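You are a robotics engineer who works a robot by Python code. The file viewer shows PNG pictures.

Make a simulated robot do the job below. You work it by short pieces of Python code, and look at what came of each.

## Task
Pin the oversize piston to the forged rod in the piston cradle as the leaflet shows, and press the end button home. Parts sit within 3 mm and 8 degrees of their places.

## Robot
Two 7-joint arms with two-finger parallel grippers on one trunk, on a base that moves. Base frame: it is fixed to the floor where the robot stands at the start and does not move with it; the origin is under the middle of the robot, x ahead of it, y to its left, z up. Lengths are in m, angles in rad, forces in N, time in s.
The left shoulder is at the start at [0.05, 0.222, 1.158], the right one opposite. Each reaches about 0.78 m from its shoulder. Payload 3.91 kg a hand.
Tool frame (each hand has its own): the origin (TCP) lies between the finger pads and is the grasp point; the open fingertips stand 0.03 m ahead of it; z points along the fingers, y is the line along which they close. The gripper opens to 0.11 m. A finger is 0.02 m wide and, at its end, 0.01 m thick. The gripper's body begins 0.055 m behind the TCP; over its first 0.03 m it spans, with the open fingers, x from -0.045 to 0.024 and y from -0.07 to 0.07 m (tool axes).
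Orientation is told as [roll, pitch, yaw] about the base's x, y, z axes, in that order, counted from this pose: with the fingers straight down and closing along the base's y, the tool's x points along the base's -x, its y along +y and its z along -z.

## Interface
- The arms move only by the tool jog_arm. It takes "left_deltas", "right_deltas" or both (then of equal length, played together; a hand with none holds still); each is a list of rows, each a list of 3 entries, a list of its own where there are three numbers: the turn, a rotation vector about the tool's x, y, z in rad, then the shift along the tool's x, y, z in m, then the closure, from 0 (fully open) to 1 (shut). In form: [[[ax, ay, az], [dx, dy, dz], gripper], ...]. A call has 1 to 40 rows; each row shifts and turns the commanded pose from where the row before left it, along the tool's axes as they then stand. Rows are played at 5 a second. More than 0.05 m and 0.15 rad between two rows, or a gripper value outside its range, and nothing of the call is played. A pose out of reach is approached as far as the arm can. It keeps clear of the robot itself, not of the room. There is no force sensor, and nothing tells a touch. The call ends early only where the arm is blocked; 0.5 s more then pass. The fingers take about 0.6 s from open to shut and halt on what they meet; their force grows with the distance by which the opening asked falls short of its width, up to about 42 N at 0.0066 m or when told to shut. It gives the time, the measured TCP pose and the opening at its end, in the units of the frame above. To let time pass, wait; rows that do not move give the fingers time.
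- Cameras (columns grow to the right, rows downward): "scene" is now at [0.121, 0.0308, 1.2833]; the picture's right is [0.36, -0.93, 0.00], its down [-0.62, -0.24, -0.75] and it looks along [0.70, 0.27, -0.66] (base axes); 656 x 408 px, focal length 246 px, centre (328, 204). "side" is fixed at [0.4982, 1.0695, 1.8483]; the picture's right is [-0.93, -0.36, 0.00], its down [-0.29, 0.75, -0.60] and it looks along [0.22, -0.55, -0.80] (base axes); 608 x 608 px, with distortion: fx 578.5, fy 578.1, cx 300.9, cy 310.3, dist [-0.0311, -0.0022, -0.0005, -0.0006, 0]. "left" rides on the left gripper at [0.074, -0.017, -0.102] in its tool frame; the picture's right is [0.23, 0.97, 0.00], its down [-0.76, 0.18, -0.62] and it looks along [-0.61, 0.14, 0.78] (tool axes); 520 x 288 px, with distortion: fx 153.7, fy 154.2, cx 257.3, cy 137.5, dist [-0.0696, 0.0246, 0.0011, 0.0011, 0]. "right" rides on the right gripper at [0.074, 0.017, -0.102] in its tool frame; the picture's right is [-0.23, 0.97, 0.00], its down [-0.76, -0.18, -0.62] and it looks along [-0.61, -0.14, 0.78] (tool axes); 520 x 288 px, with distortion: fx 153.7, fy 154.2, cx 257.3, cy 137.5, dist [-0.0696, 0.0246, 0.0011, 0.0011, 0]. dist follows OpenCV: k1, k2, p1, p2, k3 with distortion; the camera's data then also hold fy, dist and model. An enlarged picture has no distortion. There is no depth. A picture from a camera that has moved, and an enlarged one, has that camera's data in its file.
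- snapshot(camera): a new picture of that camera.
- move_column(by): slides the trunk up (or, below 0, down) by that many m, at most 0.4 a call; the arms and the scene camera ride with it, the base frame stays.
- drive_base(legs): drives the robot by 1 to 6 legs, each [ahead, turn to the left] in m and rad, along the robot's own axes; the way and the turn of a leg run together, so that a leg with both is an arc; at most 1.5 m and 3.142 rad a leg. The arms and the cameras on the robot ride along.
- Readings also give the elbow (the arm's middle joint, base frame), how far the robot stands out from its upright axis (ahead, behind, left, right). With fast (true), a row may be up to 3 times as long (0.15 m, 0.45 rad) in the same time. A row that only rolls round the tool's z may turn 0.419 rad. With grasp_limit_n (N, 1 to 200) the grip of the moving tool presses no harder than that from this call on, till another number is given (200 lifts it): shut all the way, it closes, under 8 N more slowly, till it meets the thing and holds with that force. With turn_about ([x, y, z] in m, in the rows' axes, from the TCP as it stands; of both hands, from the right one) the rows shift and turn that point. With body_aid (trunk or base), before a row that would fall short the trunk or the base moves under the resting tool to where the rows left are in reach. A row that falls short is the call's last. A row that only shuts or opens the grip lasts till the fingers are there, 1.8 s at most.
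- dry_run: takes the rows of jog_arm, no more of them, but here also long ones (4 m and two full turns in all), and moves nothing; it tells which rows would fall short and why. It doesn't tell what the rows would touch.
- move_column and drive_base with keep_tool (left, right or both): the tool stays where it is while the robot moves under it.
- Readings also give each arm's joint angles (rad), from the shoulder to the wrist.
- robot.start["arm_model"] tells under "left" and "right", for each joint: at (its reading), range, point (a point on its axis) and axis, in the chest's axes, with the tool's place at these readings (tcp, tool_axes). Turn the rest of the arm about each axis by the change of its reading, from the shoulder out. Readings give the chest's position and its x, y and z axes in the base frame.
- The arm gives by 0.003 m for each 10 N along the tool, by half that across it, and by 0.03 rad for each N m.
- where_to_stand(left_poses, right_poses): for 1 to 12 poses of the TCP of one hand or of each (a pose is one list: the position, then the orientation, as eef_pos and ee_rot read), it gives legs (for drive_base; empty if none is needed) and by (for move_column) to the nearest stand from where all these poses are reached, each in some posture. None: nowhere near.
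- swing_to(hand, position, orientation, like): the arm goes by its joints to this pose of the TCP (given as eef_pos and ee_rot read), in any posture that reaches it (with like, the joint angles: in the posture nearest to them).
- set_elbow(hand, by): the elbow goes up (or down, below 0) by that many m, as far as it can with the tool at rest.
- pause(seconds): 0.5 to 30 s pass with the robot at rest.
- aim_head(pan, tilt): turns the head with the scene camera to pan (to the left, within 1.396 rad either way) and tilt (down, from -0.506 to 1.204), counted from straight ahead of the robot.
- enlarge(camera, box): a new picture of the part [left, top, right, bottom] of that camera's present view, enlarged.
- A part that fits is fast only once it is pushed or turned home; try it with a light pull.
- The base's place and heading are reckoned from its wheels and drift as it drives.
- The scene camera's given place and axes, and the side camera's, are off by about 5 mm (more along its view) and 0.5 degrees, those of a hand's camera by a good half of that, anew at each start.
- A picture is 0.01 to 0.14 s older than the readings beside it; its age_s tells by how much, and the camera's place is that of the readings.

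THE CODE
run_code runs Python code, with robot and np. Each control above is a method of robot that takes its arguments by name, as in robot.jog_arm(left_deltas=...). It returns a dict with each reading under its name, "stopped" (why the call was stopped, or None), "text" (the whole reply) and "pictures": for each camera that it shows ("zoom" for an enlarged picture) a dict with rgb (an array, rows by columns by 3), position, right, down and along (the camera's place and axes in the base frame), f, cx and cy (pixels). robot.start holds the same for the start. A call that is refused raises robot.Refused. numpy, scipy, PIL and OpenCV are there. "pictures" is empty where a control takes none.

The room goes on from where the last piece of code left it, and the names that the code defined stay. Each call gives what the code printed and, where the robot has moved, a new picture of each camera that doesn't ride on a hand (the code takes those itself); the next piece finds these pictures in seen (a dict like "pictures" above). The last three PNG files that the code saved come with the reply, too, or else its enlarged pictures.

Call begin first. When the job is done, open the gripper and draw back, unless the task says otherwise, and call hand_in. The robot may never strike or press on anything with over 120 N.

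Request:
begin()

```text
The code runs in /workdir/runs/start0.
time: 0.0
left_eef_pos: [0.3633, 0.237, 1.1585]
left_ee_rot: [0.0, 0.0, 0.001]
left_finger_gap: 0.1101
left_joint angles: [-0.41, 2.32, 0.782, 1.93, 2.279, -1.527, 0.787]
left_elbow: [0.1477, 0.4313, 1.3493]
right_eef_pos: [0.3923, -0.0954, 1.1376]
right_ee_rot: [-0.001, -0.001, 0.0]
right_finger_gap: 0.1104
right_joint angles: [1.775, 0.51, -1.25, 1.768, -1.297, 1.939, -1.801]
right_elbow: [0.3121, -0.3531, 1.2167]
trunk travel left (down, up): [-0.4, 0.082]
robot x, y, heading: [-0.0026, -0.002, 0.003]
stands out: [0.437, 0.293, 0.505, 0.416]
chest position: [-0.0011, 0.0, 1.1581]
chest axes: [[1.0, 0.0, 0.0], [0.0, 1.0, 0.0], [0.0, 0.0, 1.0]]
head pan, tilt: [0.363, 0.724]
at 0 s; pictures: scene, side
```

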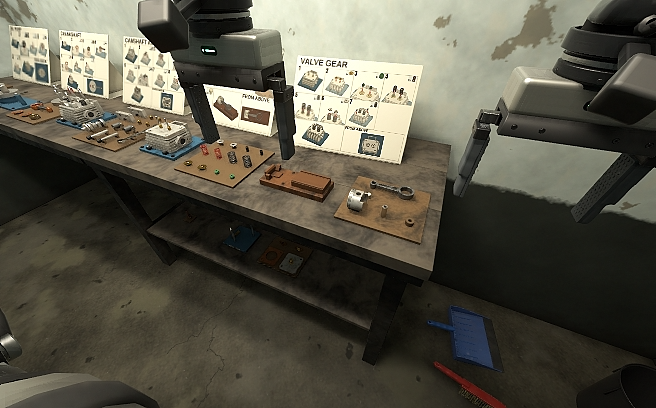

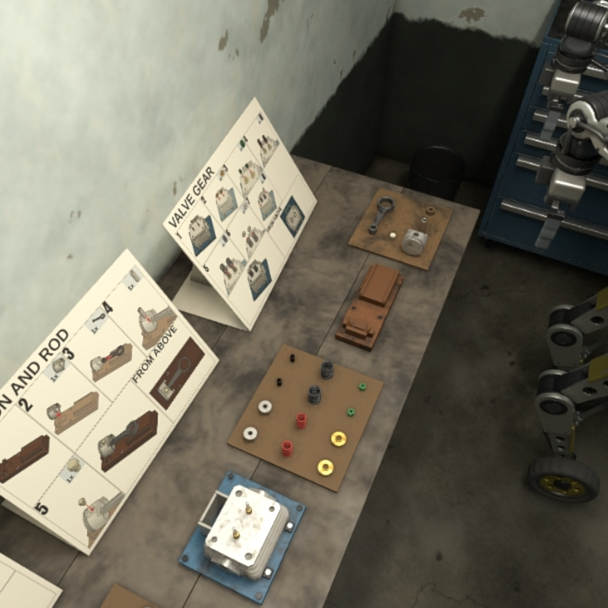

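```python
from PIL import Image
import cv2
def save(p,name):
    Image.fromarray(np.asarray(p['rgb']).astype(np.uint8)).save(name)
def zoom(cam,box,name):
    r=robot.enlarge(camera=cam,box=box); p=r['pictures']['zoom']; save(p,name); return p
print(robot.start.keys())
print(robot.start['arm_model'])
a=zoom('side',[0,240,230,560],'a.png')
b=zoom('side',[330,170,470,360],'b.png')
c=zoom('scene',[240,150,450,260],'c.png')
print(a['rgb'].shape,b['rgb'].shape,c['rgb'].shape)
```

```text
dict_keys(['stopped', 'text', 'time', 'left_eef_pos', 'left_ee_rot', 'left_finger_gap', 'left_joint angles', 'left_elbow', 'right_eef_pos', 'right_ee_rot', 'right_finger_gap', 'right_joint angles', 'right_elbow', 'trunk travel left (down, up)', 'robot x, y, heading', 'stands out', 'chest position', 'chest axes', 'head pan, tilt', 'pictures', 'arm_model'])
{'left': {'at': [-0.41033, 2.31954, 0.78138, 1.93103, 2.28027, -1.52769, 0.78732], 'range': [[-1.15192, 2.96706], [-0.40143, 2.56563], [-2.56563, 2.56563], [0.03491, 2.51327], [-2.86234, 2.86234], [-2.00713, 2.00713], [-3.00197, 3.00197]], 'point': [[0.05, 0.1578, 0.0], [0.05, 0.2222, 0.0], [0.0742, 0.2876, 0.0557], [0.1479, 0.4307, 0.1896], [0.2241, 0.3758, 0.1987], [0.3624, 0.2374, 0.1904], [0.3625, 0.2374, 0.1354]], 'axis': [[0.0, -1.0, 0.0], [0.917, 0.0, -0.3989], [-0.2715, -0.7325, -0.6242], [0.4384, 0.4833, -0.7578], [-0.7061, 0.7069, 0.0423], [-0.7075, -0.7067, -0.0004], [-0.0008, 0.0002, 1.0]], 'slides': [False, False, False, False, False, False, False], 'tcp': [0.3626, 0.2374, 0.0004], 'tool_axes': [[-1.0, -0.0014, -0.0008], [-0.0014, 1.0, -0.0002], [0.0008, -0.0002, -1.0]]}, 'right': {'at': [1.77535, 0.50894, -1.24983, 1.76784, -1.29608, 1.93854, -1.80101], 'range': [[-1.15192, 2.96706], [-0.40143, 2.56563], [-2.56563, 2.56563], [0.03491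, 2.51327], [-2.86234, 2.86234], [-2.00713, 2.00713], [-3.00197, 3.00197]], 'point': [[0.05, -0.1578, 0.0], [0.05, -0.2222, 0.0], [0.1263, -0.2657, 0.0158], [0.3122, -0.3507, 0.0608], [0.3502, -0.2733, 0.0991], [0.3921, -0.0955, 0.1696], [0.3921, -0.0954, 0.1146]], 'axis': [[0.0, -1.0, 0.0], [0.203, 0.0, -0.9792], [0.8551, -0.4872, 0.1773], [-0.3432, -0.2755, 0.898], [0.2137, 0.9081, 0.3602], [-0.9734, 0.2289, 0.0004], [-0.0002, 0.0009, -1.0]], 'slides': [False, False, False, False, False, False, False], 'tcp': [0.392, -0.0953, -0.0204], 'tool_axes': [[-1.0, 0.0008, 0.0002], [0.0008, 1.0, 0.0009], [-0.0002, 0.0009, -1.0]]}}
(608, 608, 3) (608, 608, 3) (408, 656, 3)
at 0 s; pictures: a.png, b.png, c.png
```

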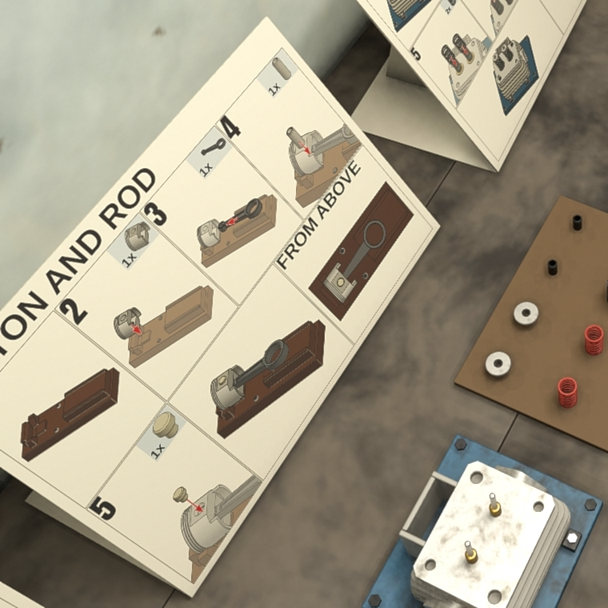

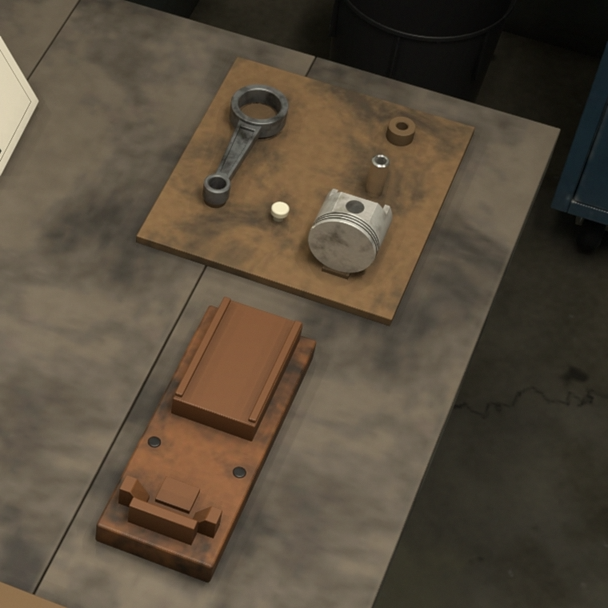

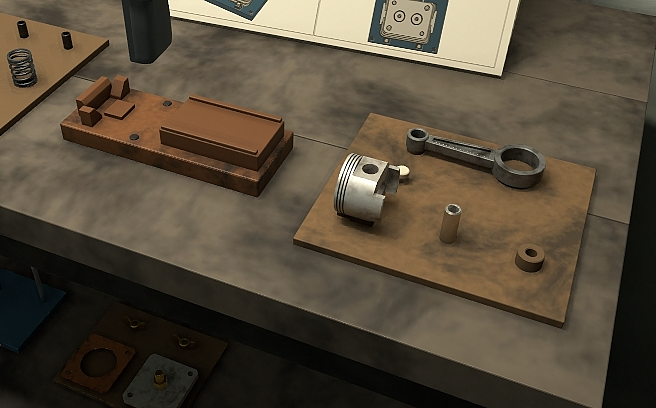

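```python
a=zoom('side',[0,350,130,480],'a.png')
b=zoom('side',[80,260,200,380],'b.png')
c=zoom('side',[40,430,160,550],'c.png')
for k,v in a.items():
    if k!='rgb': print(k,v)
```

```text
position [0.4982 1.0695 1.8483]
right [-0.9313 -0.3643  0.    ]
down [-0.2926  0.7481 -0.5956]
along [ 0.217  -0.5547 -0.8033]
f 2646.6
cx 1391.7
cy -180.3
age_s 0.025
at 0 s; pictures: a.png, b.png, c.png
```

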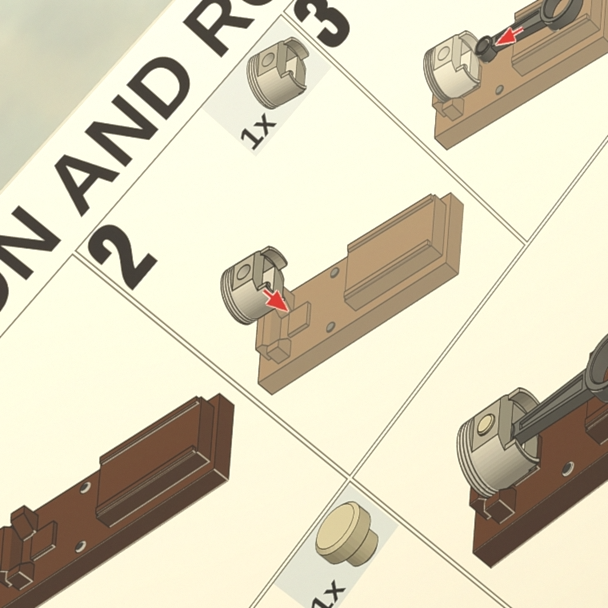

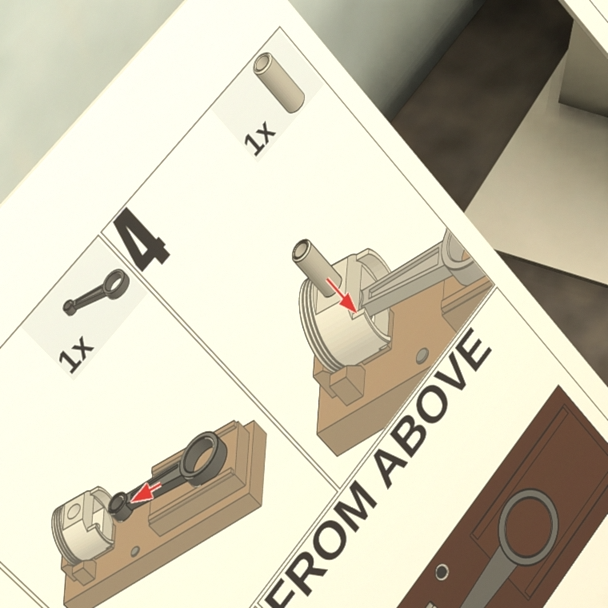

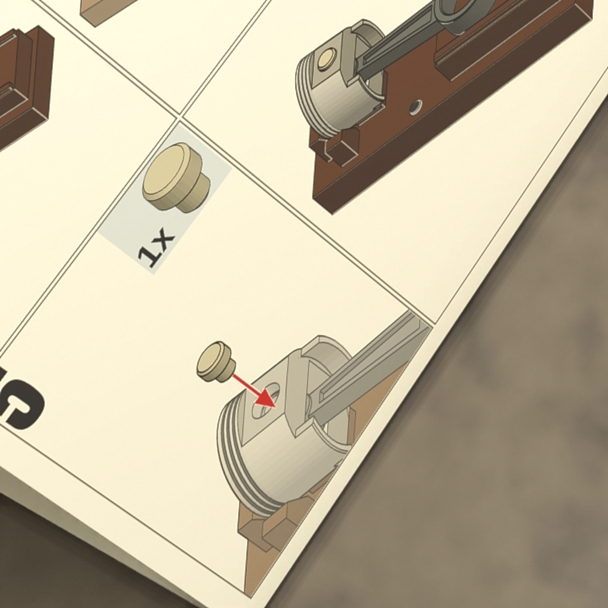

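```python
a=zoom('side',[95,330,220,455],'a.png')
b=zoom('side',[355,180,455,280],'b.png')
c=zoom('side',[325,255,425,355],'c.png')
```

```text
at 0 s; pictures: a.png, b.png, c.png
```

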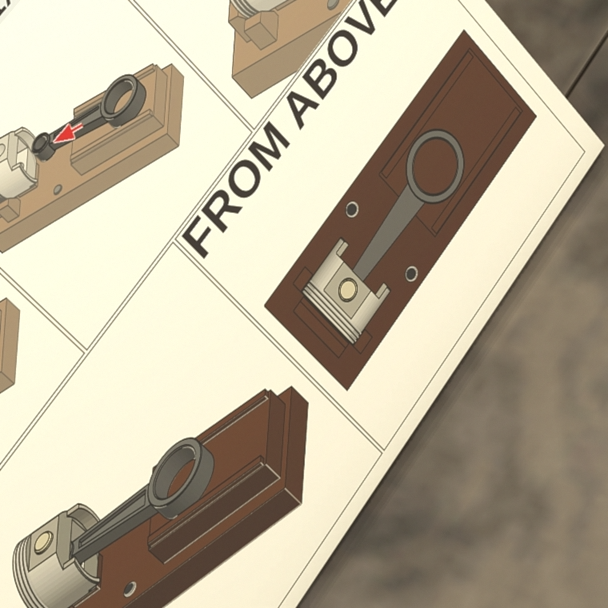

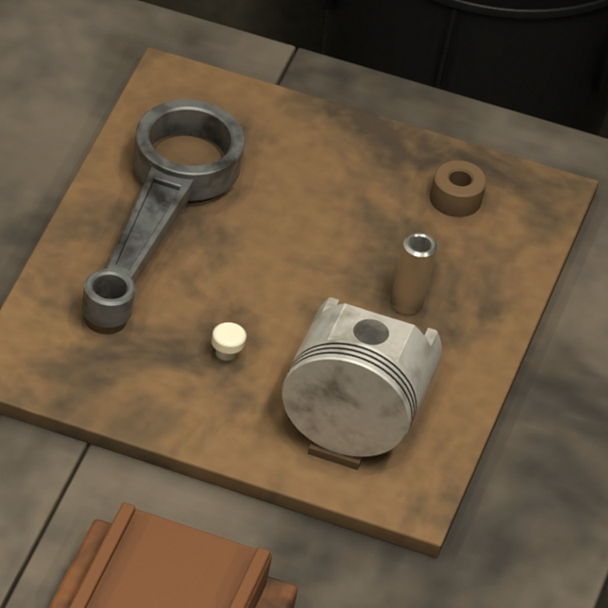

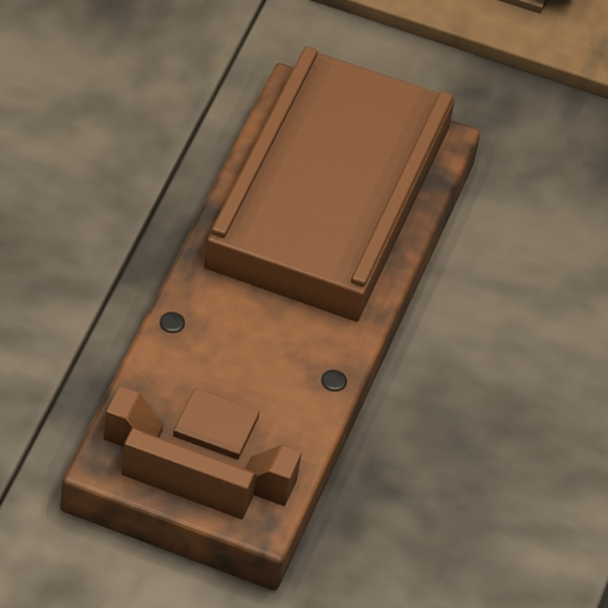

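```python
from scipy.spatial.transform import Rotation as Rot
def ray(p,u,v):
    fx=p['f']; fy=p.get('fy',fx)
    if p.get('dist') is not None:
        K=np.array([[fx,0,p['cx']],[0,fy,p['cy']],[0,0,1.]])
        x,y=cv2.undistortPoints(np.array([[[u,v]]],float),K,np.array(p['dist'],float))[0,0]
    else:
        x=(u-p['cx'])/fx; y=(v-p['cy'])/fy
    d=x*np.array(p['right'])+y*np.array(p['down'])+np.array(p['along'])
    return np.array(p['position'],float),d/np.linalg.norm(d)
def tri(obs):
    A=np.zeros((3,3));b=np.zeros(3);rs=[]
    for p,u,v in obs:
        o,d=ray(p,u,v);M=np.eye(3)-np.outer(d,d);A+=M;b+=M@o;rs.append((o,M))
    X=np.linalg.solve(A,b)
    return X,[float(np.linalg.norm(M@(X-o))) for o,M in rs]
def onz(p,u,v,z):
    o,d=ray(p,u,v); return o+d*(z-o[2])/d[2]
def proj(p,X):
    X=np.atleast_2d(np.array(X,float))-np.array(p['position'])
    R=np.array([p['right'],p['down'],p['along']],float)
    c=X@R.T
    x=c[:,0]/c[:,2];y=c[:,1]/c[:,2]
    if p.get('dist') is not None:
        k1,k2,p1,p2,k3=p['dist'];r2=x*x+y*y;s=1+k1*r2+k2*r2**2+k3*r2**3
        x,y=x*s+2*p1*x*y+p2*(r2+2*x*x),y*s+p1*(r2+2*y*y)+2*p2*x*y
    return np.stack([x*p['f']+p['cx'],y*p.get('fy',p['f'])+p['cy']],1)
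np.set_printoptions(precision=4,suppress=True)
sideT,sideC=b,c
scT=zoom('scene',[328,166,438,246],'a.png')
scC=zoom('scene',[250,150,350,212],'b.png')
```

```text
at 0 s; pictures: a.png, b.png
```

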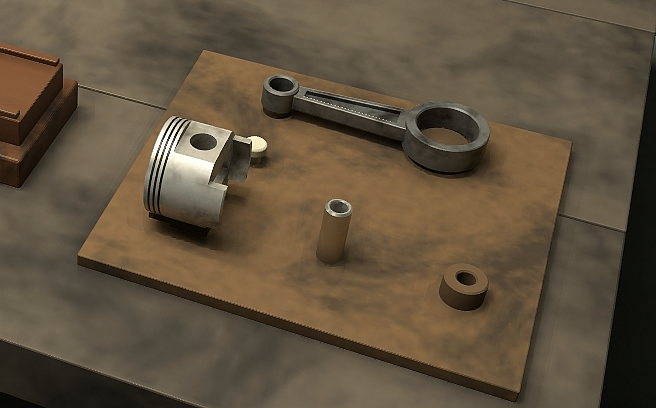

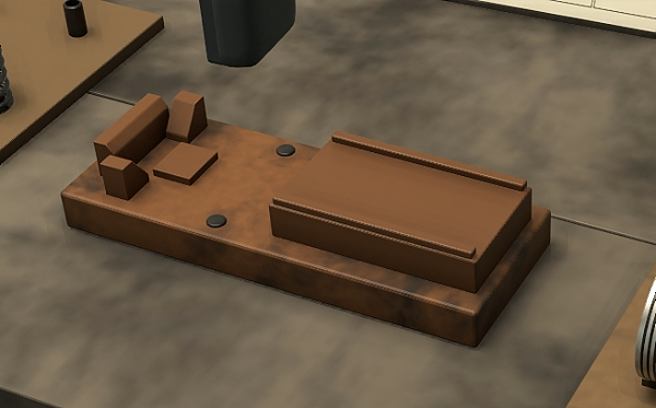

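```python
print(scT['rgb'].shape,scC['rgb'].shape)
pts={'pin top':[(sideT,419,244),(scT,338,207)],
'piston hole':[(sideT,371,331),(scT,203,141)],
'button top':[(sideT,229,335),(scT,256,144)],
'small end':[(sideT,108,285),(scT,281,84)],
'big end':[(sideT,189,136),(scT,448,125)],
'ring':[(sideT,459,178),(scT,465,277)],
'tray c1':[(sideT,439,547),(scT,77,257)],
'tray c2':[(sideT,598,183),(scT,519,394)],
'tray c3':[(sideT,149,48),(scT,572,141)],
'bolt far':[(sideC,172,321),(scC,286,150)],
'bolt near':[(sideC,334,379),(scC,216,220)],
}
for k,o in pts.items(): print(k,*tri(o))
```

```text
(408, 656, 3) (408, 656, 3)
pin top [0.5834 0.0575 0.8869] [0.0023290706649002767, 0.002329070664900135]
piston hole [0.5874 0.1264 0.9041] [0.002094857052735269, 0.002094857052735409]
button top [0.642  0.1094 0.8654] [0.0018384351160190015, 0.0018384351160189384]
small end [0.6919 0.1076 0.8714] [0.002612725519749675, 0.002612725519749325]
big end [0.6862 0.0164 0.8723] [0.0025632938732720024, 0.0025632938732720488]
ring [ 0.5795 -0.0063  0.8665] [0.002387128127799279, 0.002387128127799169]
tray c1 [0.5405 0.1733 0.8523] [0.0018355988301900859, 0.0018355988301901535]
tray c2 [ 0.5274 -0.0382  0.8539] [0.0021339100553259974, 0.0021339100553260447]
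tray c3 [ 0.7207 -0.0492  0.8538] [0.002298985656929205, 0.0022989856569290345]
bolt far [0.6611 0.3456 0.8655] [0.0016647374032878095, 0.001664737403287794]
bolt near [0.6011 0.3492 0.8661] [0.0014282402047728889, 0.00142824020477278]
at 0 s; pictures: none, as the robot has not moved
```

```python
sc=robot.start['pictures']['scene']; sd=robot.start['pictures']['side']
print({k:v for k,v in sd.items() if k!='rgb'})
for uv in [(432,271),(200,195),(80,148)]: print(onz(sc,*uv,0.845))
print(onz(sd,477,208,0.845),onz(sd,330,600,0.845))
print('leg',onz(sc,369,364,0.0))
print('wheel',onz(sd,562,480,0.08))
print('leaflet', onz(sc,401,164,0.845),onz(sc,296,146,0.845), tri([(sc,423,65),(sd,255,97)]), tri([(sc,298,56),(sd,163,220)]))
P=[]
for xy in [(0.587,0.126),(0.69,0.016),(0.583,0.057),(0.642,0.109),(0.63,0.40),(0.63,0.28)]:
    P.append([xy[0],xy[1],0.89,0,0,np.pi/2])
    P.append([xy[0],xy[1],0.98,0,0,-np.pi/2])
r=robot.where_to_stand(left_poses=P); print(r['text'])
```

```text
{'position': array([0.4982, 1.0695, 1.8483]), 'right': array([-0.9313, -0.3643,  0.    ]), 'down': array([-0.2926,  0.7481, -0.5956]), 'along': array([ 0.217 , -0.5547, -0.8033]), 'f': 578.5, 'cx': 300.9, 'cy': 310.3, 'fy': 578.1, 'dist': array([-0.0311, -0.0022, -0.0005, -0.0006,  0.    ]), 'model': 'radial', 'age_s': 0.025}
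[ 0.4661 -0.0672  0.845 ]
[0.4925 0.5574 0.845 ]
[0.5517 1.1593 0.845 ]
[ 0.4755 -0.0797  0.845 ] [0.5179 0.8924 0.845 ]
leg [ 0.5187 -0.0172  0.    ]
wheel [-0.0335  0.1693  0.08  ]
leaflet [0.8574 0.0526 0.845 ] [0.8444 0.4319 0.845 ] (array([1.0021, 0.0573, 1.1098]), [0.003119843682485615, 0.0031198436824855787]) (array([0.9962, 0.4696, 1.1103]), [0.0068327135851866125, 0.006832713585186749])
legs: [[0.0, -0.464], [0.1677, 0.0], [0.0, 0.202]]
by: 0.0
at 0 s; pictures: scene, side
```

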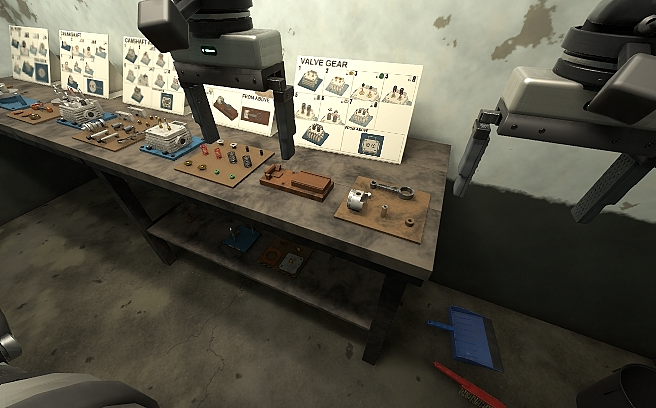

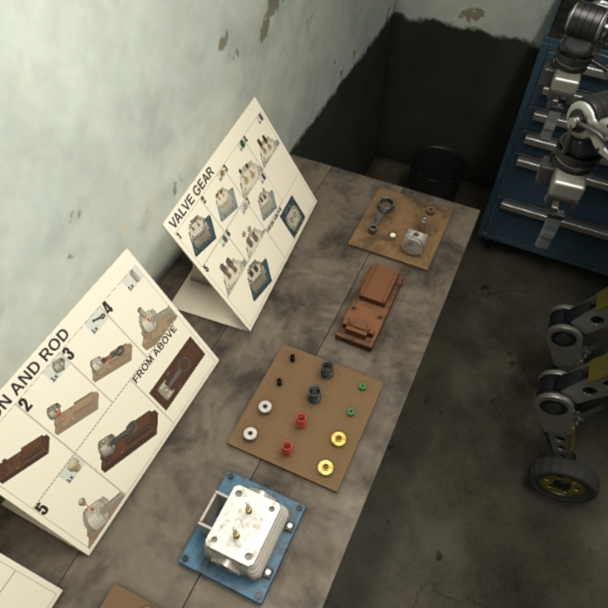

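```python
a=zoom('scene',[0,70,200,195],'a.png')
b=zoom('scene',[200,205,330,286],'b.png')
r=robot.drive_base(legs=[[0,0.35],[0.234,0],[0,-0.35]]); print(r['text'])
```

```text
time: 4.1
left_eef_pos: [0.5816, 0.3229, 1.158]
left_ee_rot: [-0.002, -0.001, 0.016]
left_finger_gap: 0.1101
left_joint angles: [-0.41, 2.318, 0.78, 1.932, 2.279, -1.527, 0.787]
left_elbow: [0.3636, 0.5121, 1.35]
right_eef_pos: [0.6141, -0.0108, 1.1388]
right_ee_rot: [0.001, 0.0, 0.013]
right_finger_gap: 0.1104
right_joint angles: [1.775, 0.51, -1.248, 1.768, -1.295, 1.939, -1.799]
right_elbow: [0.5403, -0.2662, 1.2205]
trunk travel left (down, up): [-0.4, 0.082]
robot x, y, heading: [0.222, 0.0825, 0.01]
stands out: [0.437, 0.293, 0.505, 0.416]
chest position: [0.2223, 0.0806, 1.1578]
chest axes: [[0.9999, 0.0126, 0.0001], [-0.0126, 0.9999, -0.0001], [-0.0001, 0.0001, 1.0]]
head pan, tilt: [0.363, 0.724]
at 4 s; pictures: scene, side, a.png, b.png
```

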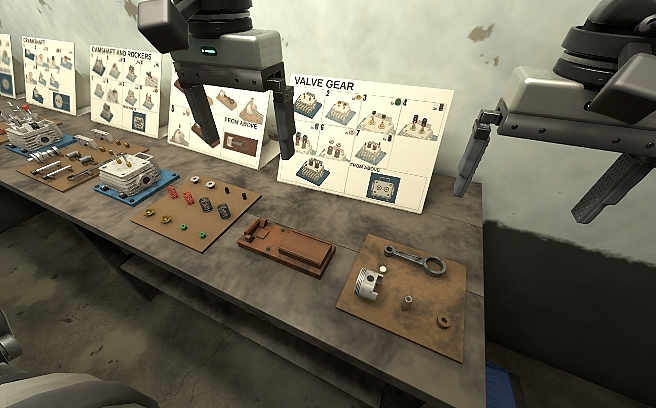

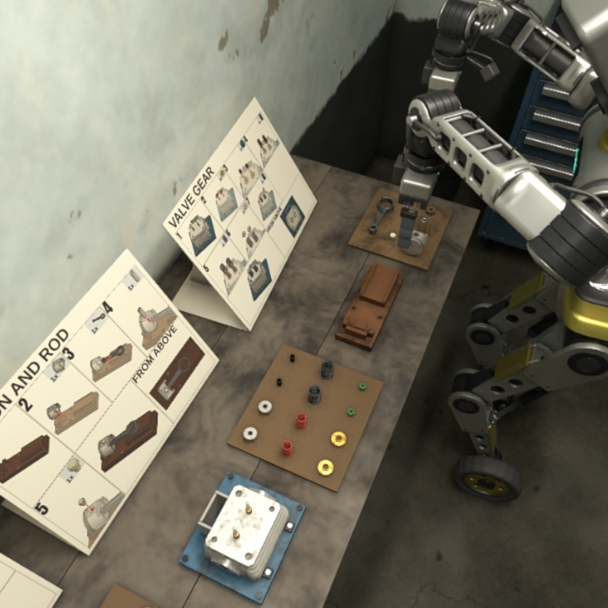

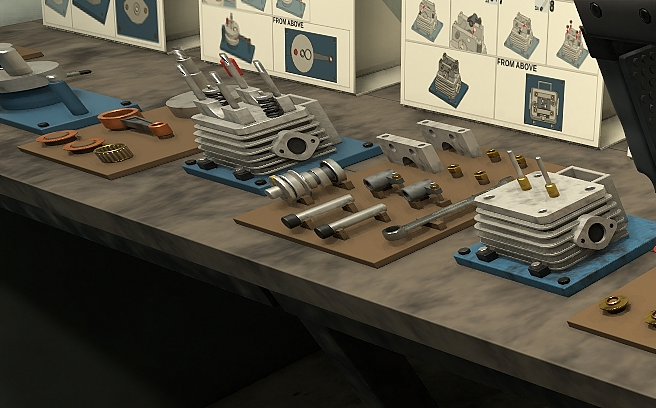

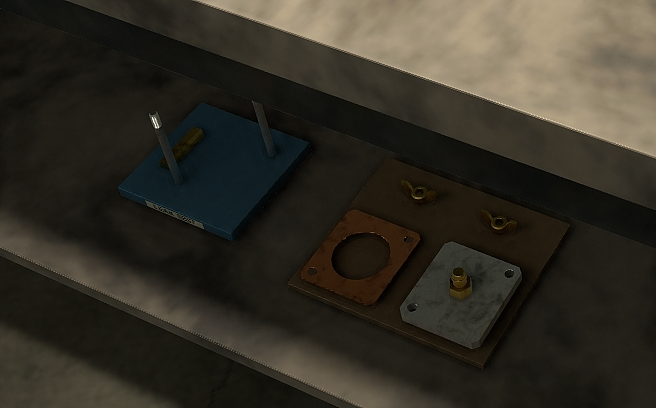

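```python
R0=np.diag([-1.,1,-1])
def rpy2R(e): return Rot.from_euler('xyz',e).as_matrix()@R0
def R2rpy(R): return Rot.from_matrix(R@R0.T).as_euler('xyz')
ST={'r':r}
GR={'left':0.0,'right':0.0}
def upd(r):
    if 'left_eef_pos' in r: ST['r']=r
    return r
def pose(h,r=None):
    r=r or ST['r']; return np.array(r[h+'_eef_pos'],float),rpy2R(r[h+'_ee_rot'])
def rows_to(p0,Ra,p1,Rb,g,step=0.03,astep=0.12,nmin=1):
    rv=Rot.from_matrix(Ra.T@Rb).as_rotvec()
    n=int(max(nmin,np.ceil(np.linalg.norm(p1-p0)/step),np.ceil(np.linalg.norm(rv)/astep)))
    rows=[];R=Ra.copy()
    for i in range(n):
        rows.append([list(map(float,rv/n)),list(map(float,R.T@(p1-p0)/n)),float(g)])
        R=R@Rot.from_rotvec(rv/n).as_matrix()
    return rows
def show(r,h):
    print(h,'t',r['time'],'pos',r[h+'_eef_pos'],'rot',r[h+'_ee_rot'],'gap',r[h+'_finger_gap'],'stopped',r['stopped'])
def jog(h,rows,**kw):
    for i in range(0,len(rows),40):
        r=upd(robot.jog_arm(**{h+'_deltas':rows[i:i+40]},**kw))
        if r['stopped']: print('STOPPED',r['text']); break
    return r
def goto(h,p,e=None,g=None,step=0.03,astep=0.12,quiet=False,**kw):
    p0,Ra=pose(h)
    Rb=Ra if e is None else (rpy2R(e) if np.ndim(e)==1 else e)
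    if g is not None: GR[h]=g
    r=jog(h,rows_to(p0,Ra,np.array(p,float),Rb,GR[h],step,astep),**kw)
    if not quiet: show(r,h)
    return r
def shift(h,d,step=0.02,quiet=False,**kw):
    p0,Ra=pose(h)
    r=jog(h,rows_to(p0,Ra,p0+np.array(d,float),Ra,GR[h],step),**kw)
    if not quiet: show(r,h)
    return r
def grip(h,g,**kw):
    GR[h]=g
    r=jog(h,[[[0,0,0],[0,0,0],float(g)]],**kw); show(r,h); return r
def dry(h,p,e):
    p0,Ra=pose(h)
    r=robot.dry_run(**{h+'_deltas':rows_to(p0,Ra,np.array(p,float),rpy2R(e),GR[h],0.045,0.14)[:40]}); print(r['text']); return r
def snap(cam,name=None):
    r=upd(robot.snapshot(camera=cam)); p=r['pictures'][cam]
    if name: save(p,name)
    return p
r=robot.snapshot(camera='left'); print(r['text']); print(r.keys())
pl=r['pictures']['left']; save(pl,'a.png'); print({k:v for k,v in pl.items() if k!='rgb'})
pr=snap('right','b.png')
c=zoom('scene',[165,85,285,175],'c.png')
```

```text
taken
dict_keys(['stopped', 'text', 'taken', 'pictures'])
{'position': array([0.5082, 0.3039, 1.2601]), 'right': array([-0.24  ,  0.9708, -0.0008]), 'down': array([0.7591, 0.1882, 0.6232]), 'along': array([ 0.6052,  0.1489, -0.7821]), 'f': 153.7, 'cx': 257.3, 'cy': 137.5, 'fy': 154.2, 'dist': array([-0.0696,  0.0246,  0.0011,  0.0011,  0.    ]), 'model': 'radial', 'age_s': 0.037}
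at 4 s; pictures: a.png, b.png, c.png
```

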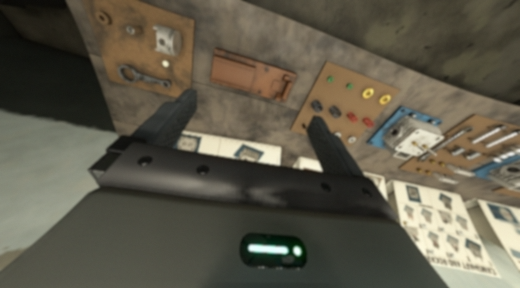

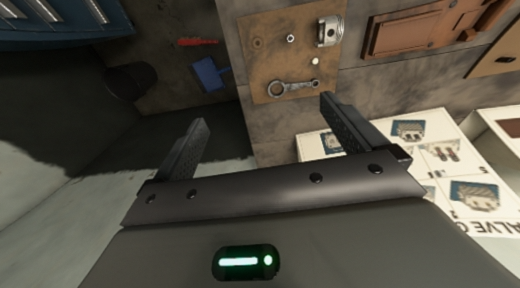

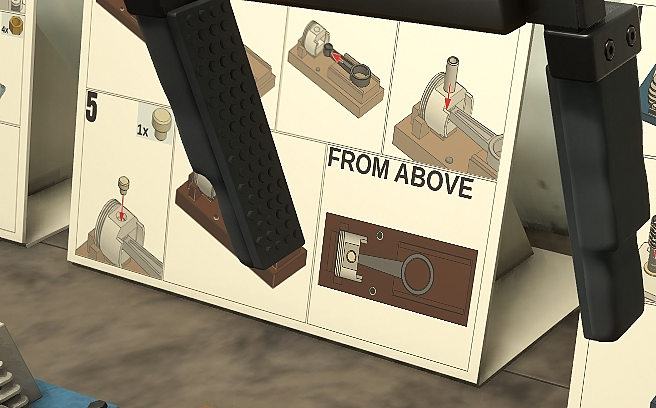

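```python
def state():
    return ST['r']
dry('left',[0.63,0.36,1.0],[0,0,np.pi/2-0.06])
dry('left',[0.63,0.36,1.0],[0,0,-np.pi/2-0.06])
r=goto('left',[0.63,0.36,1.0],[0,0,np.pi/2-0.06]); print(r['text'])
pl=snap('left','a.png')
z=robot.enlarge(camera='left',box=[170,20,370,150]); print(z.keys()); print(z['text']); save(z['pictures']['zoom'],'b.png')
print({k:v for k,v in z['pictures']['zoom'].items() if k!='rgb'},z['pictures']['zoom']['rgb'].shape)
```

```text
every row is in reach
every row is in reach
left t 7.1 pos [0.6306, 0.3588, 0.9984] rot [0.006, -0.006, 1.509] gap 0.1101 stopped None
time: 7.1
left_eef_pos: [0.6306, 0.3588, 0.9984]
left_ee_rot: [0.006, -0.006, 1.509]
left_finger_gap: 0.1101
left_joint angles: [-0.693, 2.353, 0.511, 1.927, 2.047, -1.098, 2.194]
left_elbow: [0.4183, 0.513, 1.3127]
right_eef_pos: [0.6143, -0.0113, 1.1387]
right_ee_rot: [0.001, 0.0, 0.011]
right_finger_gap: 0.1104
right_joint angles: [1.775, 0.508, -1.248, 1.768, -1.295, 1.939, -1.799]
right_elbow: [0.5377, -0.2648, 1.2205]
left joints allow a turn about the tool's z of: [5.236, -0.873]
trunk travel left (down, up): [-0.4, 0.082]
robot x, y, heading: [0.222, 0.0825, 0.01]
stands out: [0.483, 0.293, 0.501, 0.416]
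chest position: [0.2224, 0.0804, 1.1576]
chest axes: [[0.9999, 0.0121, 0.0], [-0.0121, 0.9999, 0.0002], [0.0, -0.0002, 1.0]]
head pan, tilt: [0.363, 0.724]
dict_keys(['stopped', 'text', '2.12 times; it has an f, cx and cy of its own', 'pictures'])
2.12 times; it has an f, cx and cy of its own
{'position': array([0.6433, 0.2843, 1.102 ]), 'right': array([-0.9864, -0.1647,  0.0041]), 'down': array([-0.1257,  0.7683,  0.6277]), 'along': array([-0.1065,  0.6186, -0.7784]), 'f': 326.2, 'cx': 232.0, 'cy': 261.7, 'age_s': 0.035} (289, 520, 3)
at 7 s; pictures: scene, side, a.png, b.png
```

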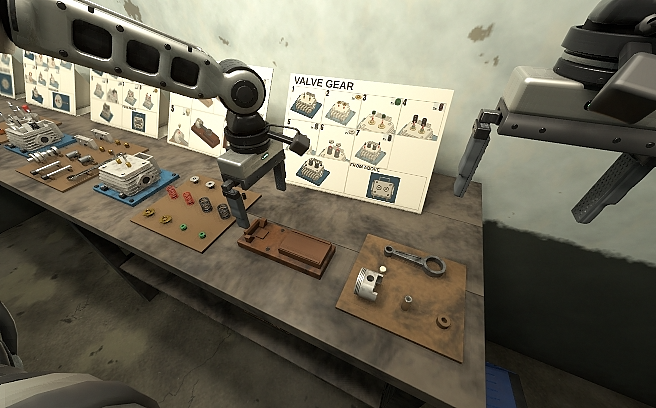

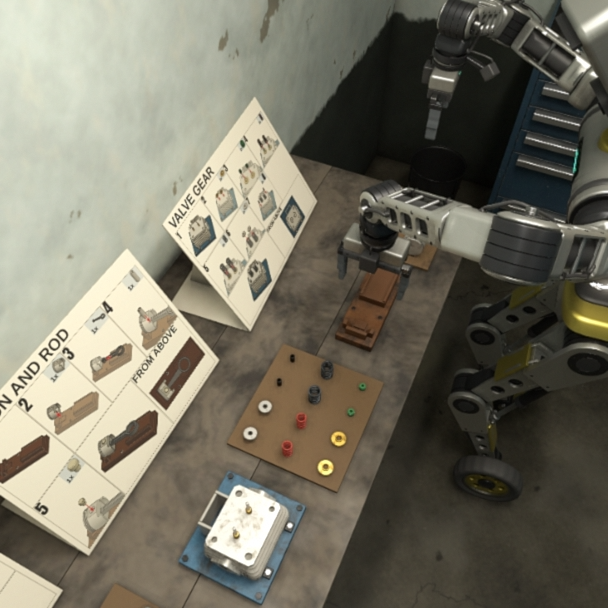

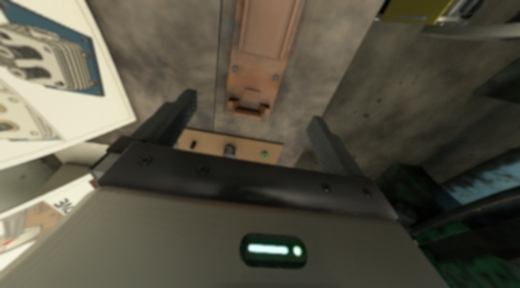

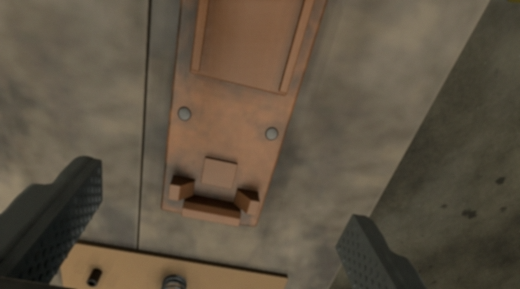

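```python
import time
SIZE={'left':(520,288),'right':(520,288),'scene':(656,408),'side':(608,608)}
def mosaic(cam,X,W=900,H=700,k=6.0,name=None):
    base=robot.snapshot(camera=cam)['pictures'][cam]
    w,h=SIZE[cam]; F=base['f']*k
    und=dict(base); und['dist']=None; und['f']=F; und['fy']=F; und['cx']=0; und['cy']=0
    c=proj(und,X)[0]
    out=dict(position=base['position'],right=base['right'],down=base['down'],along=base['along'],f=F,cx=W/2-c[0],cy=H/2-c[1])
    img=np.zeros((H,W,3),np.float32); wt=np.zeros((H,W),np.float32)
    nx=int(np.ceil((W-0.1*w)/(w*0.85))); ny=int(np.ceil((H-0.1*h)/(h*0.85)))
    us=[W/2] if nx==1 else np.linspace(w*0.47,W-w*0.47,nx); vs=[H/2] if ny==1 else np.linspace(h*0.47,H-h*0.47,ny)
    for v in vs:
        for u in us:
            o,d=ray(out,u,v); q=proj(base,o+d)[0]
            bw,bh=w/k,h/k
            l=min(max(q[0]-bw/2,0),w-bw); t=min(max(q[1]-bh/2,0),h-bh)
            box=[int(round(l)),int(round(t)),int(round(l+bw)),int(round(t+bh))]
            z=robot.enlarge(camera=cam,box=box)['pictures']['zoom']
            s=F/z['f']
            M=np.array([[s,0,out['cx']-s*z['cx']],[0,s,out['cy']-s*z['cy']]])
            hh,ww=z['rgb'].shape[:2]
            m=np.outer(np.minimum(np.minimum(np.arange(hh),np.arange(hh)[::-1]),20),np.minimum(np.minimum(np.arange(ww),np.arange(ww)[::-1]),20)).astype(np.float32)
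            mm=cv2.warpAffine(m,M,(W,H))
            img+=cv2.warpAffine(z['rgb'].astype(np.float32),M,(W,H),flags=cv2.INTER_CUBIC,borderMode=cv2.BORDER_REPLICATE)*mm[...,None]; wt+=mm
    out['rgb']=np.clip(img/np.maximum(wt,1e-6)[...,None],0,255).astype(np.uint8)
    out['cam']=cam
    if cam in('left','right'): out['tcp']=pose(cam)
    if name: save(out,name)
    return out
t0=time.time()
m1=mosaic('left',[0.633,0.36,0.865],900,700,name='a.png')
print(time.time()-t0)
p,R=m1['tcp']
print(R.T@(m1['position']-p), R.T@m1['right'],R.T@m1['down'],R.T@m1['along'])
```

```text
5.576969623565674
[ 0.073  -0.0167 -0.1041] [0.2253 0.9744 0.0004] [-0.7628  0.1766 -0.6221] [-0.6062  0.1398  0.7829]
at 7 s; pictures: a.png
```

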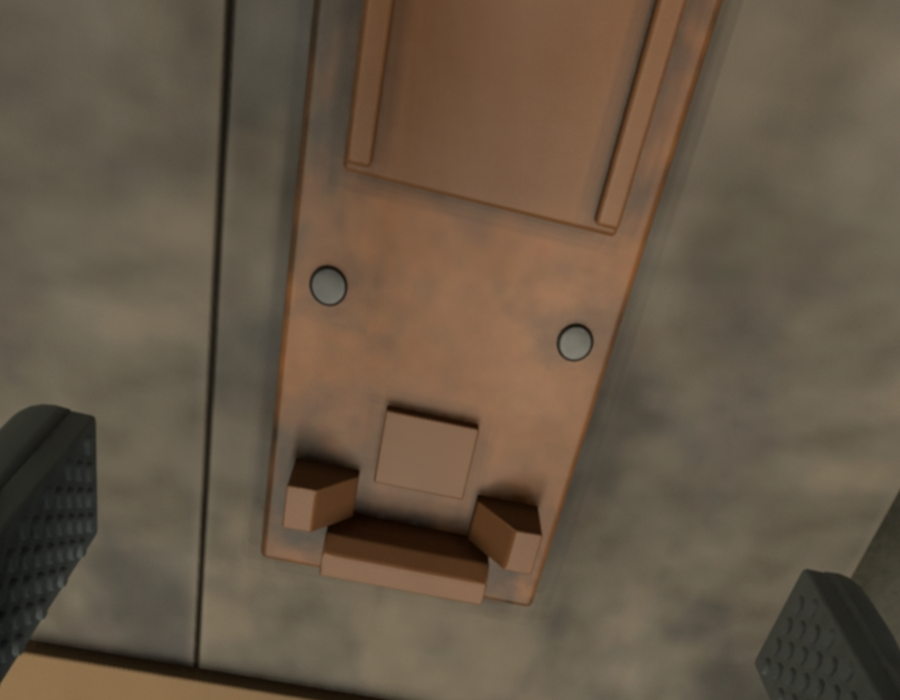

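```python
def settle(t=0.5):
    return upd(robot.pause(seconds=t))
def camrel(cam):
    r=settle(); s=snap(cam); p,R=pose(cam)
    print(r[cam+'_eef_pos'],r[cam+'_ee_rot'],'|',R.T@(s['position']-p), R.T@s['right'],R.T@s['down'],R.T@s['along'])
for i in range(3): camrel('left')
camrel('right')
```

```text
[0.6305, 0.3588, 0.9986] [0.003, -0.006, 1.506] | [ 0.0726 -0.0167 -0.1041] [ 0.2261  0.9741 -0.0013] [-0.7628  0.1762 -0.6222] [-0.6059  0.1417  0.7829]
[0.6305, 0.3589, 0.9985] [0.003, -0.004, 1.506] | [ 0.0727 -0.0168 -0.1039] [ 0.2262  0.9741 -0.0011] [-0.7617  0.1762 -0.6235] [-0.6072  0.1419  0.7819]
[0.6305, 0.3589, 0.9985] [0.003, -0.004, 1.506] | [ 0.0727 -0.0168 -0.1039] [ 0.2262  0.9741 -0.0012] [-0.7617  0.1761 -0.6235] [-0.6071  0.142   0.7819]
[0.6142, -0.0111, 1.1388] [-0.001, 0.0, 0.011] | [ 0.0722  0.0169 -0.0999] [-0.2256  0.9743 -0.0014] [-0.7621 -0.1774 -0.6226] [-0.6068 -0.1394  0.7824]
at 9 s; pictures: scene, side
```

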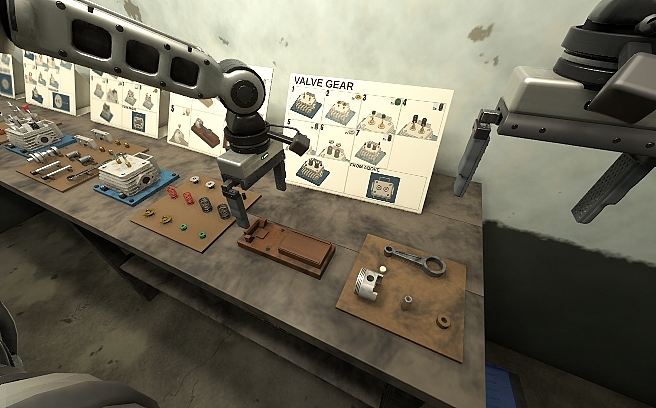

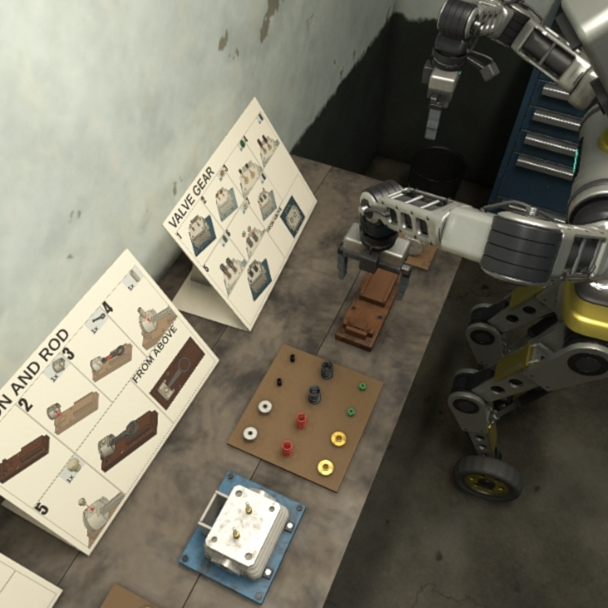

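```python
CAL=[]
def view(X,W=900,H=560,cam='left',name=None):
    r=settle(); m=mosaic(cam,X,W,H,name=name); m['joints']=r[cam+'_joint angles']; m['chest']=(r['chest position'],r['chest axes'])
    p,R=m['tcp']
    print('  tcp',p,'camrel',R.T@(m['position']-p))
    return m
Xc=np.array([0.633,0.365,0.865])
CAL.append(m1)
poses=[([0.63,0.40,0.96],[0,0,np.pi/2]),([0.60,0.38,0.97],[0,0,np.pi/4]),([0.64,0.36,0.97],[0,0,0]),([0.64,0.35,0.97],[0,0,-np.pi/4]),([0.63,0.34,0.97],[0,0,-np.pi/2])]
for p,e in poses:
    goto('left',p,e); CAL.append(view(Xc))
ims=[cv2.resize(m['rgb'],(600,373)) for m in CAL[0:6]]
Image.fromarray(np.vstack([np.hstack(ims[0:2]),np.hstack(ims[2:4]),np.hstack(ims[4:6])])).save('a.png')
```

```text
left t 10.0 pos [0.6298, 0.3999, 0.9592] rot [-0.007, 0.005, 1.573] gap 0.1101 stopped None
  tcp [0.6298 0.3997 0.9595] camrel [ 0.0731 -0.0179 -0.1038]
left t 12.3 pos [0.6004, 0.3791, 0.9725] rot [-0.002, 0.006, 0.787] gap 0.1101 stopped None
  tcp [0.6002 0.3791 0.9727] camrel [ 0.0725 -0.0167 -0.1028]
left t 14.6 pos [0.6391, 0.3611, 0.9685] rot [0.003, 0.002, -0.001] gap 0.1101 stopped None
  tcp [0.639  0.3614 0.9685] camrel [ 0.0727 -0.0166 -0.103 ]
left t 16.8 pos [0.6412, 0.3503, 0.9696] rot [0.0, -0.004, -0.792] gap 0.1101 stopped None
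  tcp [0.6413 0.3502 0.9696] camrel [ 0.0725 -0.0184 -0.1033]
left t 19.2 pos [0.6287, 0.3392, 0.9693] rot [0.001, 0.004, -1.568] gap 0.1101 stopped None
  tcp [0.6288 0.3392 0.9695] camrel [ 0.074  -0.018  -0.1029]
at 20 s; pictures: scene, side, a.png
```

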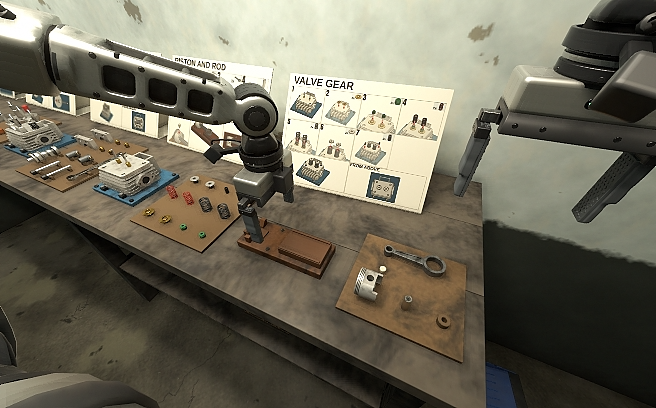

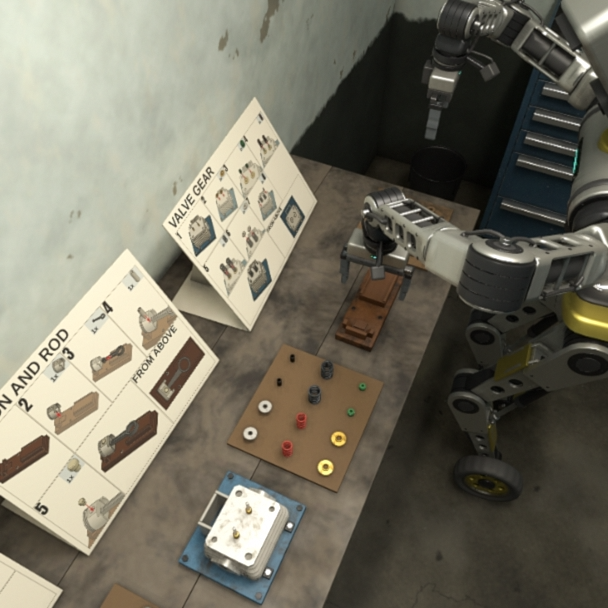

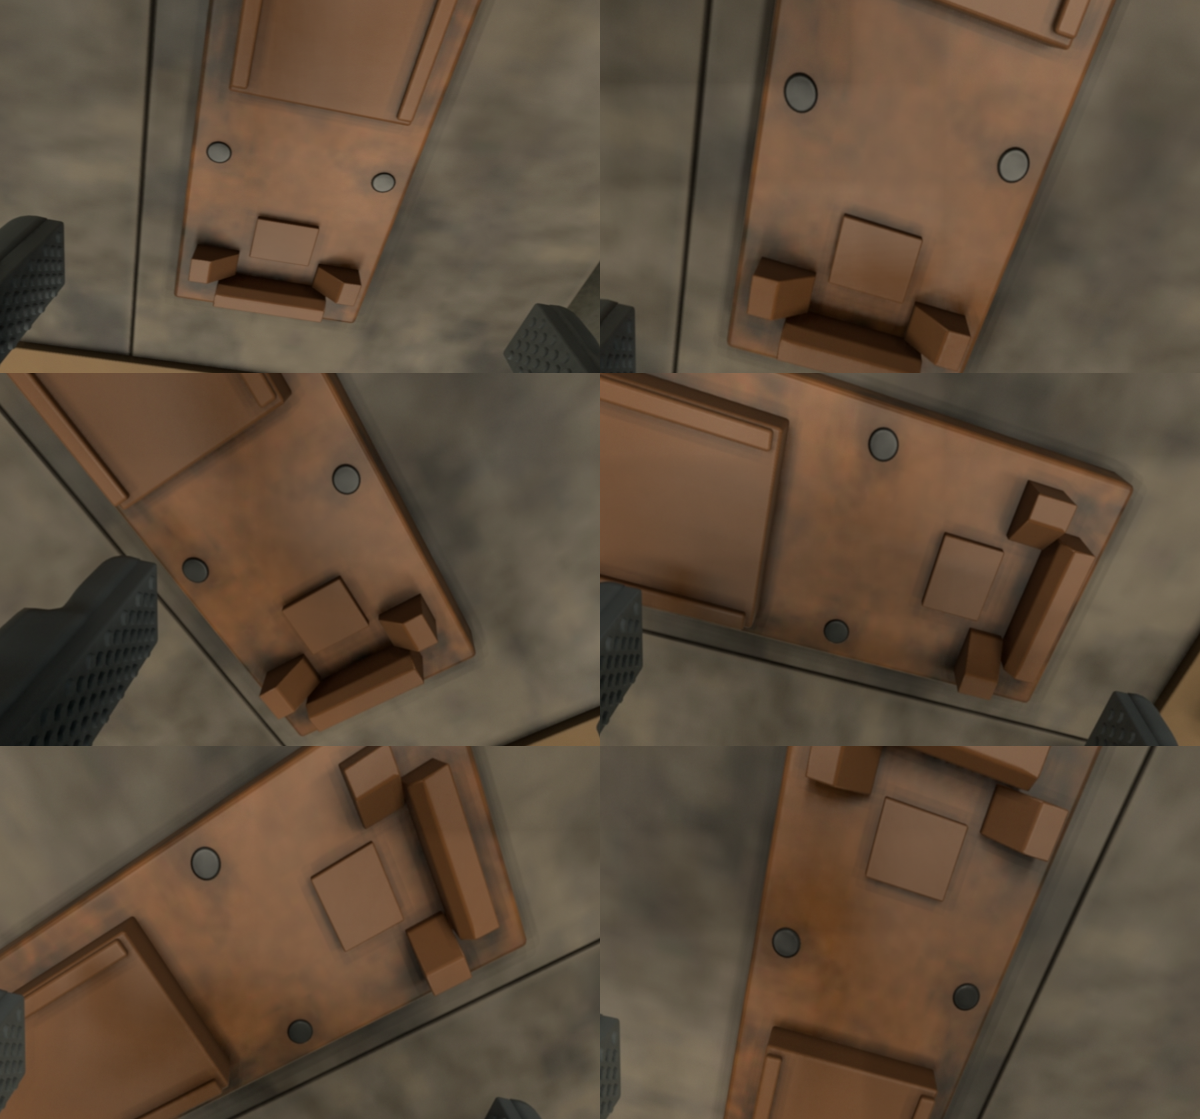

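```python
poses=[([0.63,0.37,0.935],[0,0,-np.pi/2]),([0.66,0.30,1.03],[0,0,-np.pi/2]),([0.66,0.36,0.98],[0,0.3,0]),([0.60,0.36,0.97],[0,-0.25,0]),([0.63,0.33,0.96],[0.3,0,0]),([0.63,0.40,0.96],[-0.3,0,0]),([0.63,0.36,0.935],[0,0,np.pi/2])]
for p,e in poses:
    goto('left',p,e); CAL.append(view(Xc))
def blob(m,X,rad=0.008):
    c=proj(m,X)[0]; dist=np.linalg.norm(np.array(X)-m['position']); rr=int(m['f']*rad/dist*1.5)
    im=m['rgb'].astype(np.float32); red=(im[...,0]-im[...,2])/(im[...,0]+im[...,2]+1)
    x0,y0=max(int(c[0])-rr,0),max(int(c[1])-rr,0)
    sub=red[y0:int(c[1])+rr,x0:int(c[0])+rr]
    if sub.size==0: return None
    mask=(cv2.GaussianBlur(sub,(0,0),1)<0.17).astype(np.uint8)
    cs,_=cv2.findContours(mask,cv2.RETR_EXTERNAL,cv2.CHAIN_APPROX_NONE)
    best=None
    for k in cs:
        if len(k)<30: continue
        (x,y),(a,b),an=cv2.fitEllipse(k)
        fill=cv2.contourArea(k)/(np.pi*a*b/4)
        d=max(a,b)*dist/m['f']
        if 0.95<fill<1.03 and 0.007<d<0.013 and min(a,b)/max(a,b)>0.55:
            best=(x+x0,y+y0,d)
    return best
B0=[np.array([0.6611,0.3456,0.8655]),np.array([0.6011,0.3492,0.8661])]
OBS=[]
for i,m in enumerate(CAL):
    for j,B in enumerate(B0):
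        b=blob(m,B); print(i,j,b)
        if b: OBS.append((i,j,b[0],b[1]))
for j in (0,1): print(tri([(CAL[i],u,v) for i,jj,u,v in OBS if jj==j]))
```

```text
left t 20.6 pos [0.6301, 0.3717, 0.9377] rot [0.0, 0.001, -1.574] gap 0.1101 stopped None
  tcp [0.63   0.3716 0.9379] camrel [ 0.0734 -0.0175 -0.1022]
left t 22.7 pos [0.66, 0.2973, 1.0283] rot [-0.008, -0.008, -1.575] gap 0.1101 stopped None
  tcp [0.6599 0.2973 1.0279] camrel [ 0.0746 -0.0166 -0.102 ]
left t 26.4 pos [0.6606, 0.3649, 0.979] rot [0.007, 0.297, 0.011] gap 0.1101 stopped None
  tcp [0.6607 0.3648 0.9794] camrel [ 0.0745 -0.0175 -0.1027]
left t 28.3 pos [0.599, 0.358, 0.9715] rot [-0.003, -0.248, 0.0] gap 0.1101 stopped None
  tcp [0.5992 0.3582 0.9716] camrel [ 0.0726 -0.0179 -0.1024]
left t 30.0 pos [0.6301, 0.3285, 0.9593] rot [0.301, 0.003, -0.007] gap 0.1101 stopped None
  tcp [0.6299 0.3286 0.9594] camrel [ 0.0742 -0.0157 -0.1023]
left t 32.1 pos [0.6298, 0.4018, 0.9604] rot [-0.307, -0.003, 0.004] gap 0.1101 stopped None
  tcp [0.6297 0.4017 0.9602] camrel [ 0.0734 -0.0168 -0.1035]
left t 35.8 pos [0.6299, 0.3598, 0.9353] rot [-0.001, -0.002, 1.577] gap 0.1101 stopped None
  tcp [0.6305 0.3593 0.9343] camrel [ 0.0739 -0.0163 -0.1021]
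0 0 (327.89429473876953, 286.16865158081055, np.float64(0.009733999332693128))
0 1 (574.6676635742188, 342.7768363952637, np.float64(0.009097859488211166))
1 0 (300.58803367614746, 139.9045639038086, np.float64(0.011923042685067359))
1 1 (619.8788146972656, 248.09249877929688, np.float64(0.010778284643086269))
2 0 (292.78612899780273, 296.3002243041992, np.float64(0.009448146162616855))
2 1 (519.2110328674316, 159.88487243652344, np.float64(0.00946533179582549))
3 0 (354.5182075500488, 387.91382217407227, np.float64(0.008120154979310984))
3 1 (425.1292037963867, 106.97631454467773, np.float64(0.01055512722700483))
4 0 (450.29943084716797, 428.35168838500977, np.float64(0.00811828130701184))
4 1 (308.20141983032227, 175.9901008605957, np.float64(0.010580482420005661))
5 0 (549.393383026123, 375.9420337677002, np.float64(0.009064653806255107))
5 1 (278.8907165527344, 294.636438369751, np.float64(0.009448719517095874))
6 0 (559.7038154602051, 373.529239654541, np.float64(0.00828231436158168))
6 1 (275.90492248535156, 302.33774185180664, np.float64(0.008755742351188278))
7 0 None
7 1 None
8 0 (364.0107536315918, 377.4193000793457, np.float64(0.008468139147374175))
8 1 (428.9651641845703, 112.66307830810547, np.float64(0.010127126555912245))
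9 0 (360.72097396850586, 367.82487869262695, np.float64(0.00784855763713462))
9 1 (424.86435317993164, 147.30927658081055, np.float64(0.008835404863119371))
10 0 (370.10521697998047, 393.80226135253906, np.float64(0.00801955971429107))
10 1 (441.0147933959961, 124.56254196166992, np.float64(0.00983780109916459))
11 0 (354.2402153015137, 374.1996307373047, np.float64(0.008177305594280362))
11 1 (412.1043395996094, 107.61550903320312, np.float64(0.01036439908004))
12 0 (302.85887908935547, 169.44231414794922, np.float64(0.009347946229925443))
12 1 (617.2255630493164, 258.6382141113281, np.float64(0.00862883017486292))
(array([0.6625, 0.349 , 0.8673]), [0.0017805633079452778, 0.0022926224696870425, 0.0030023131659091444, 0.0005153840546700666, 0.0011391244170601592, 0.0034554638769441716, 0.0017282989441805459, 0.0023657423770168605, 0.0005694489285453465, 0.0019411006771355031, 0.0019355212887066208, 0.001475917323532192])
(array([0.6009, 0.3522, 0.8673]), [0.0018992061497547941, 0.002234406089197343, 0.0029220935033193248, 0.0005248391705420321, 0.0013324494058349512, 0.0032597503475713025, 0.002105498956530556, 0.0021367619687381483, 0.0007781153976175319, 0.0018200402252828542, 0.002007809033832602, 0.0015885931283206557])
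at 36 s; pictures: scene, side, 150_zoom.png, 151_zoom.png, 152_zoom.png
```

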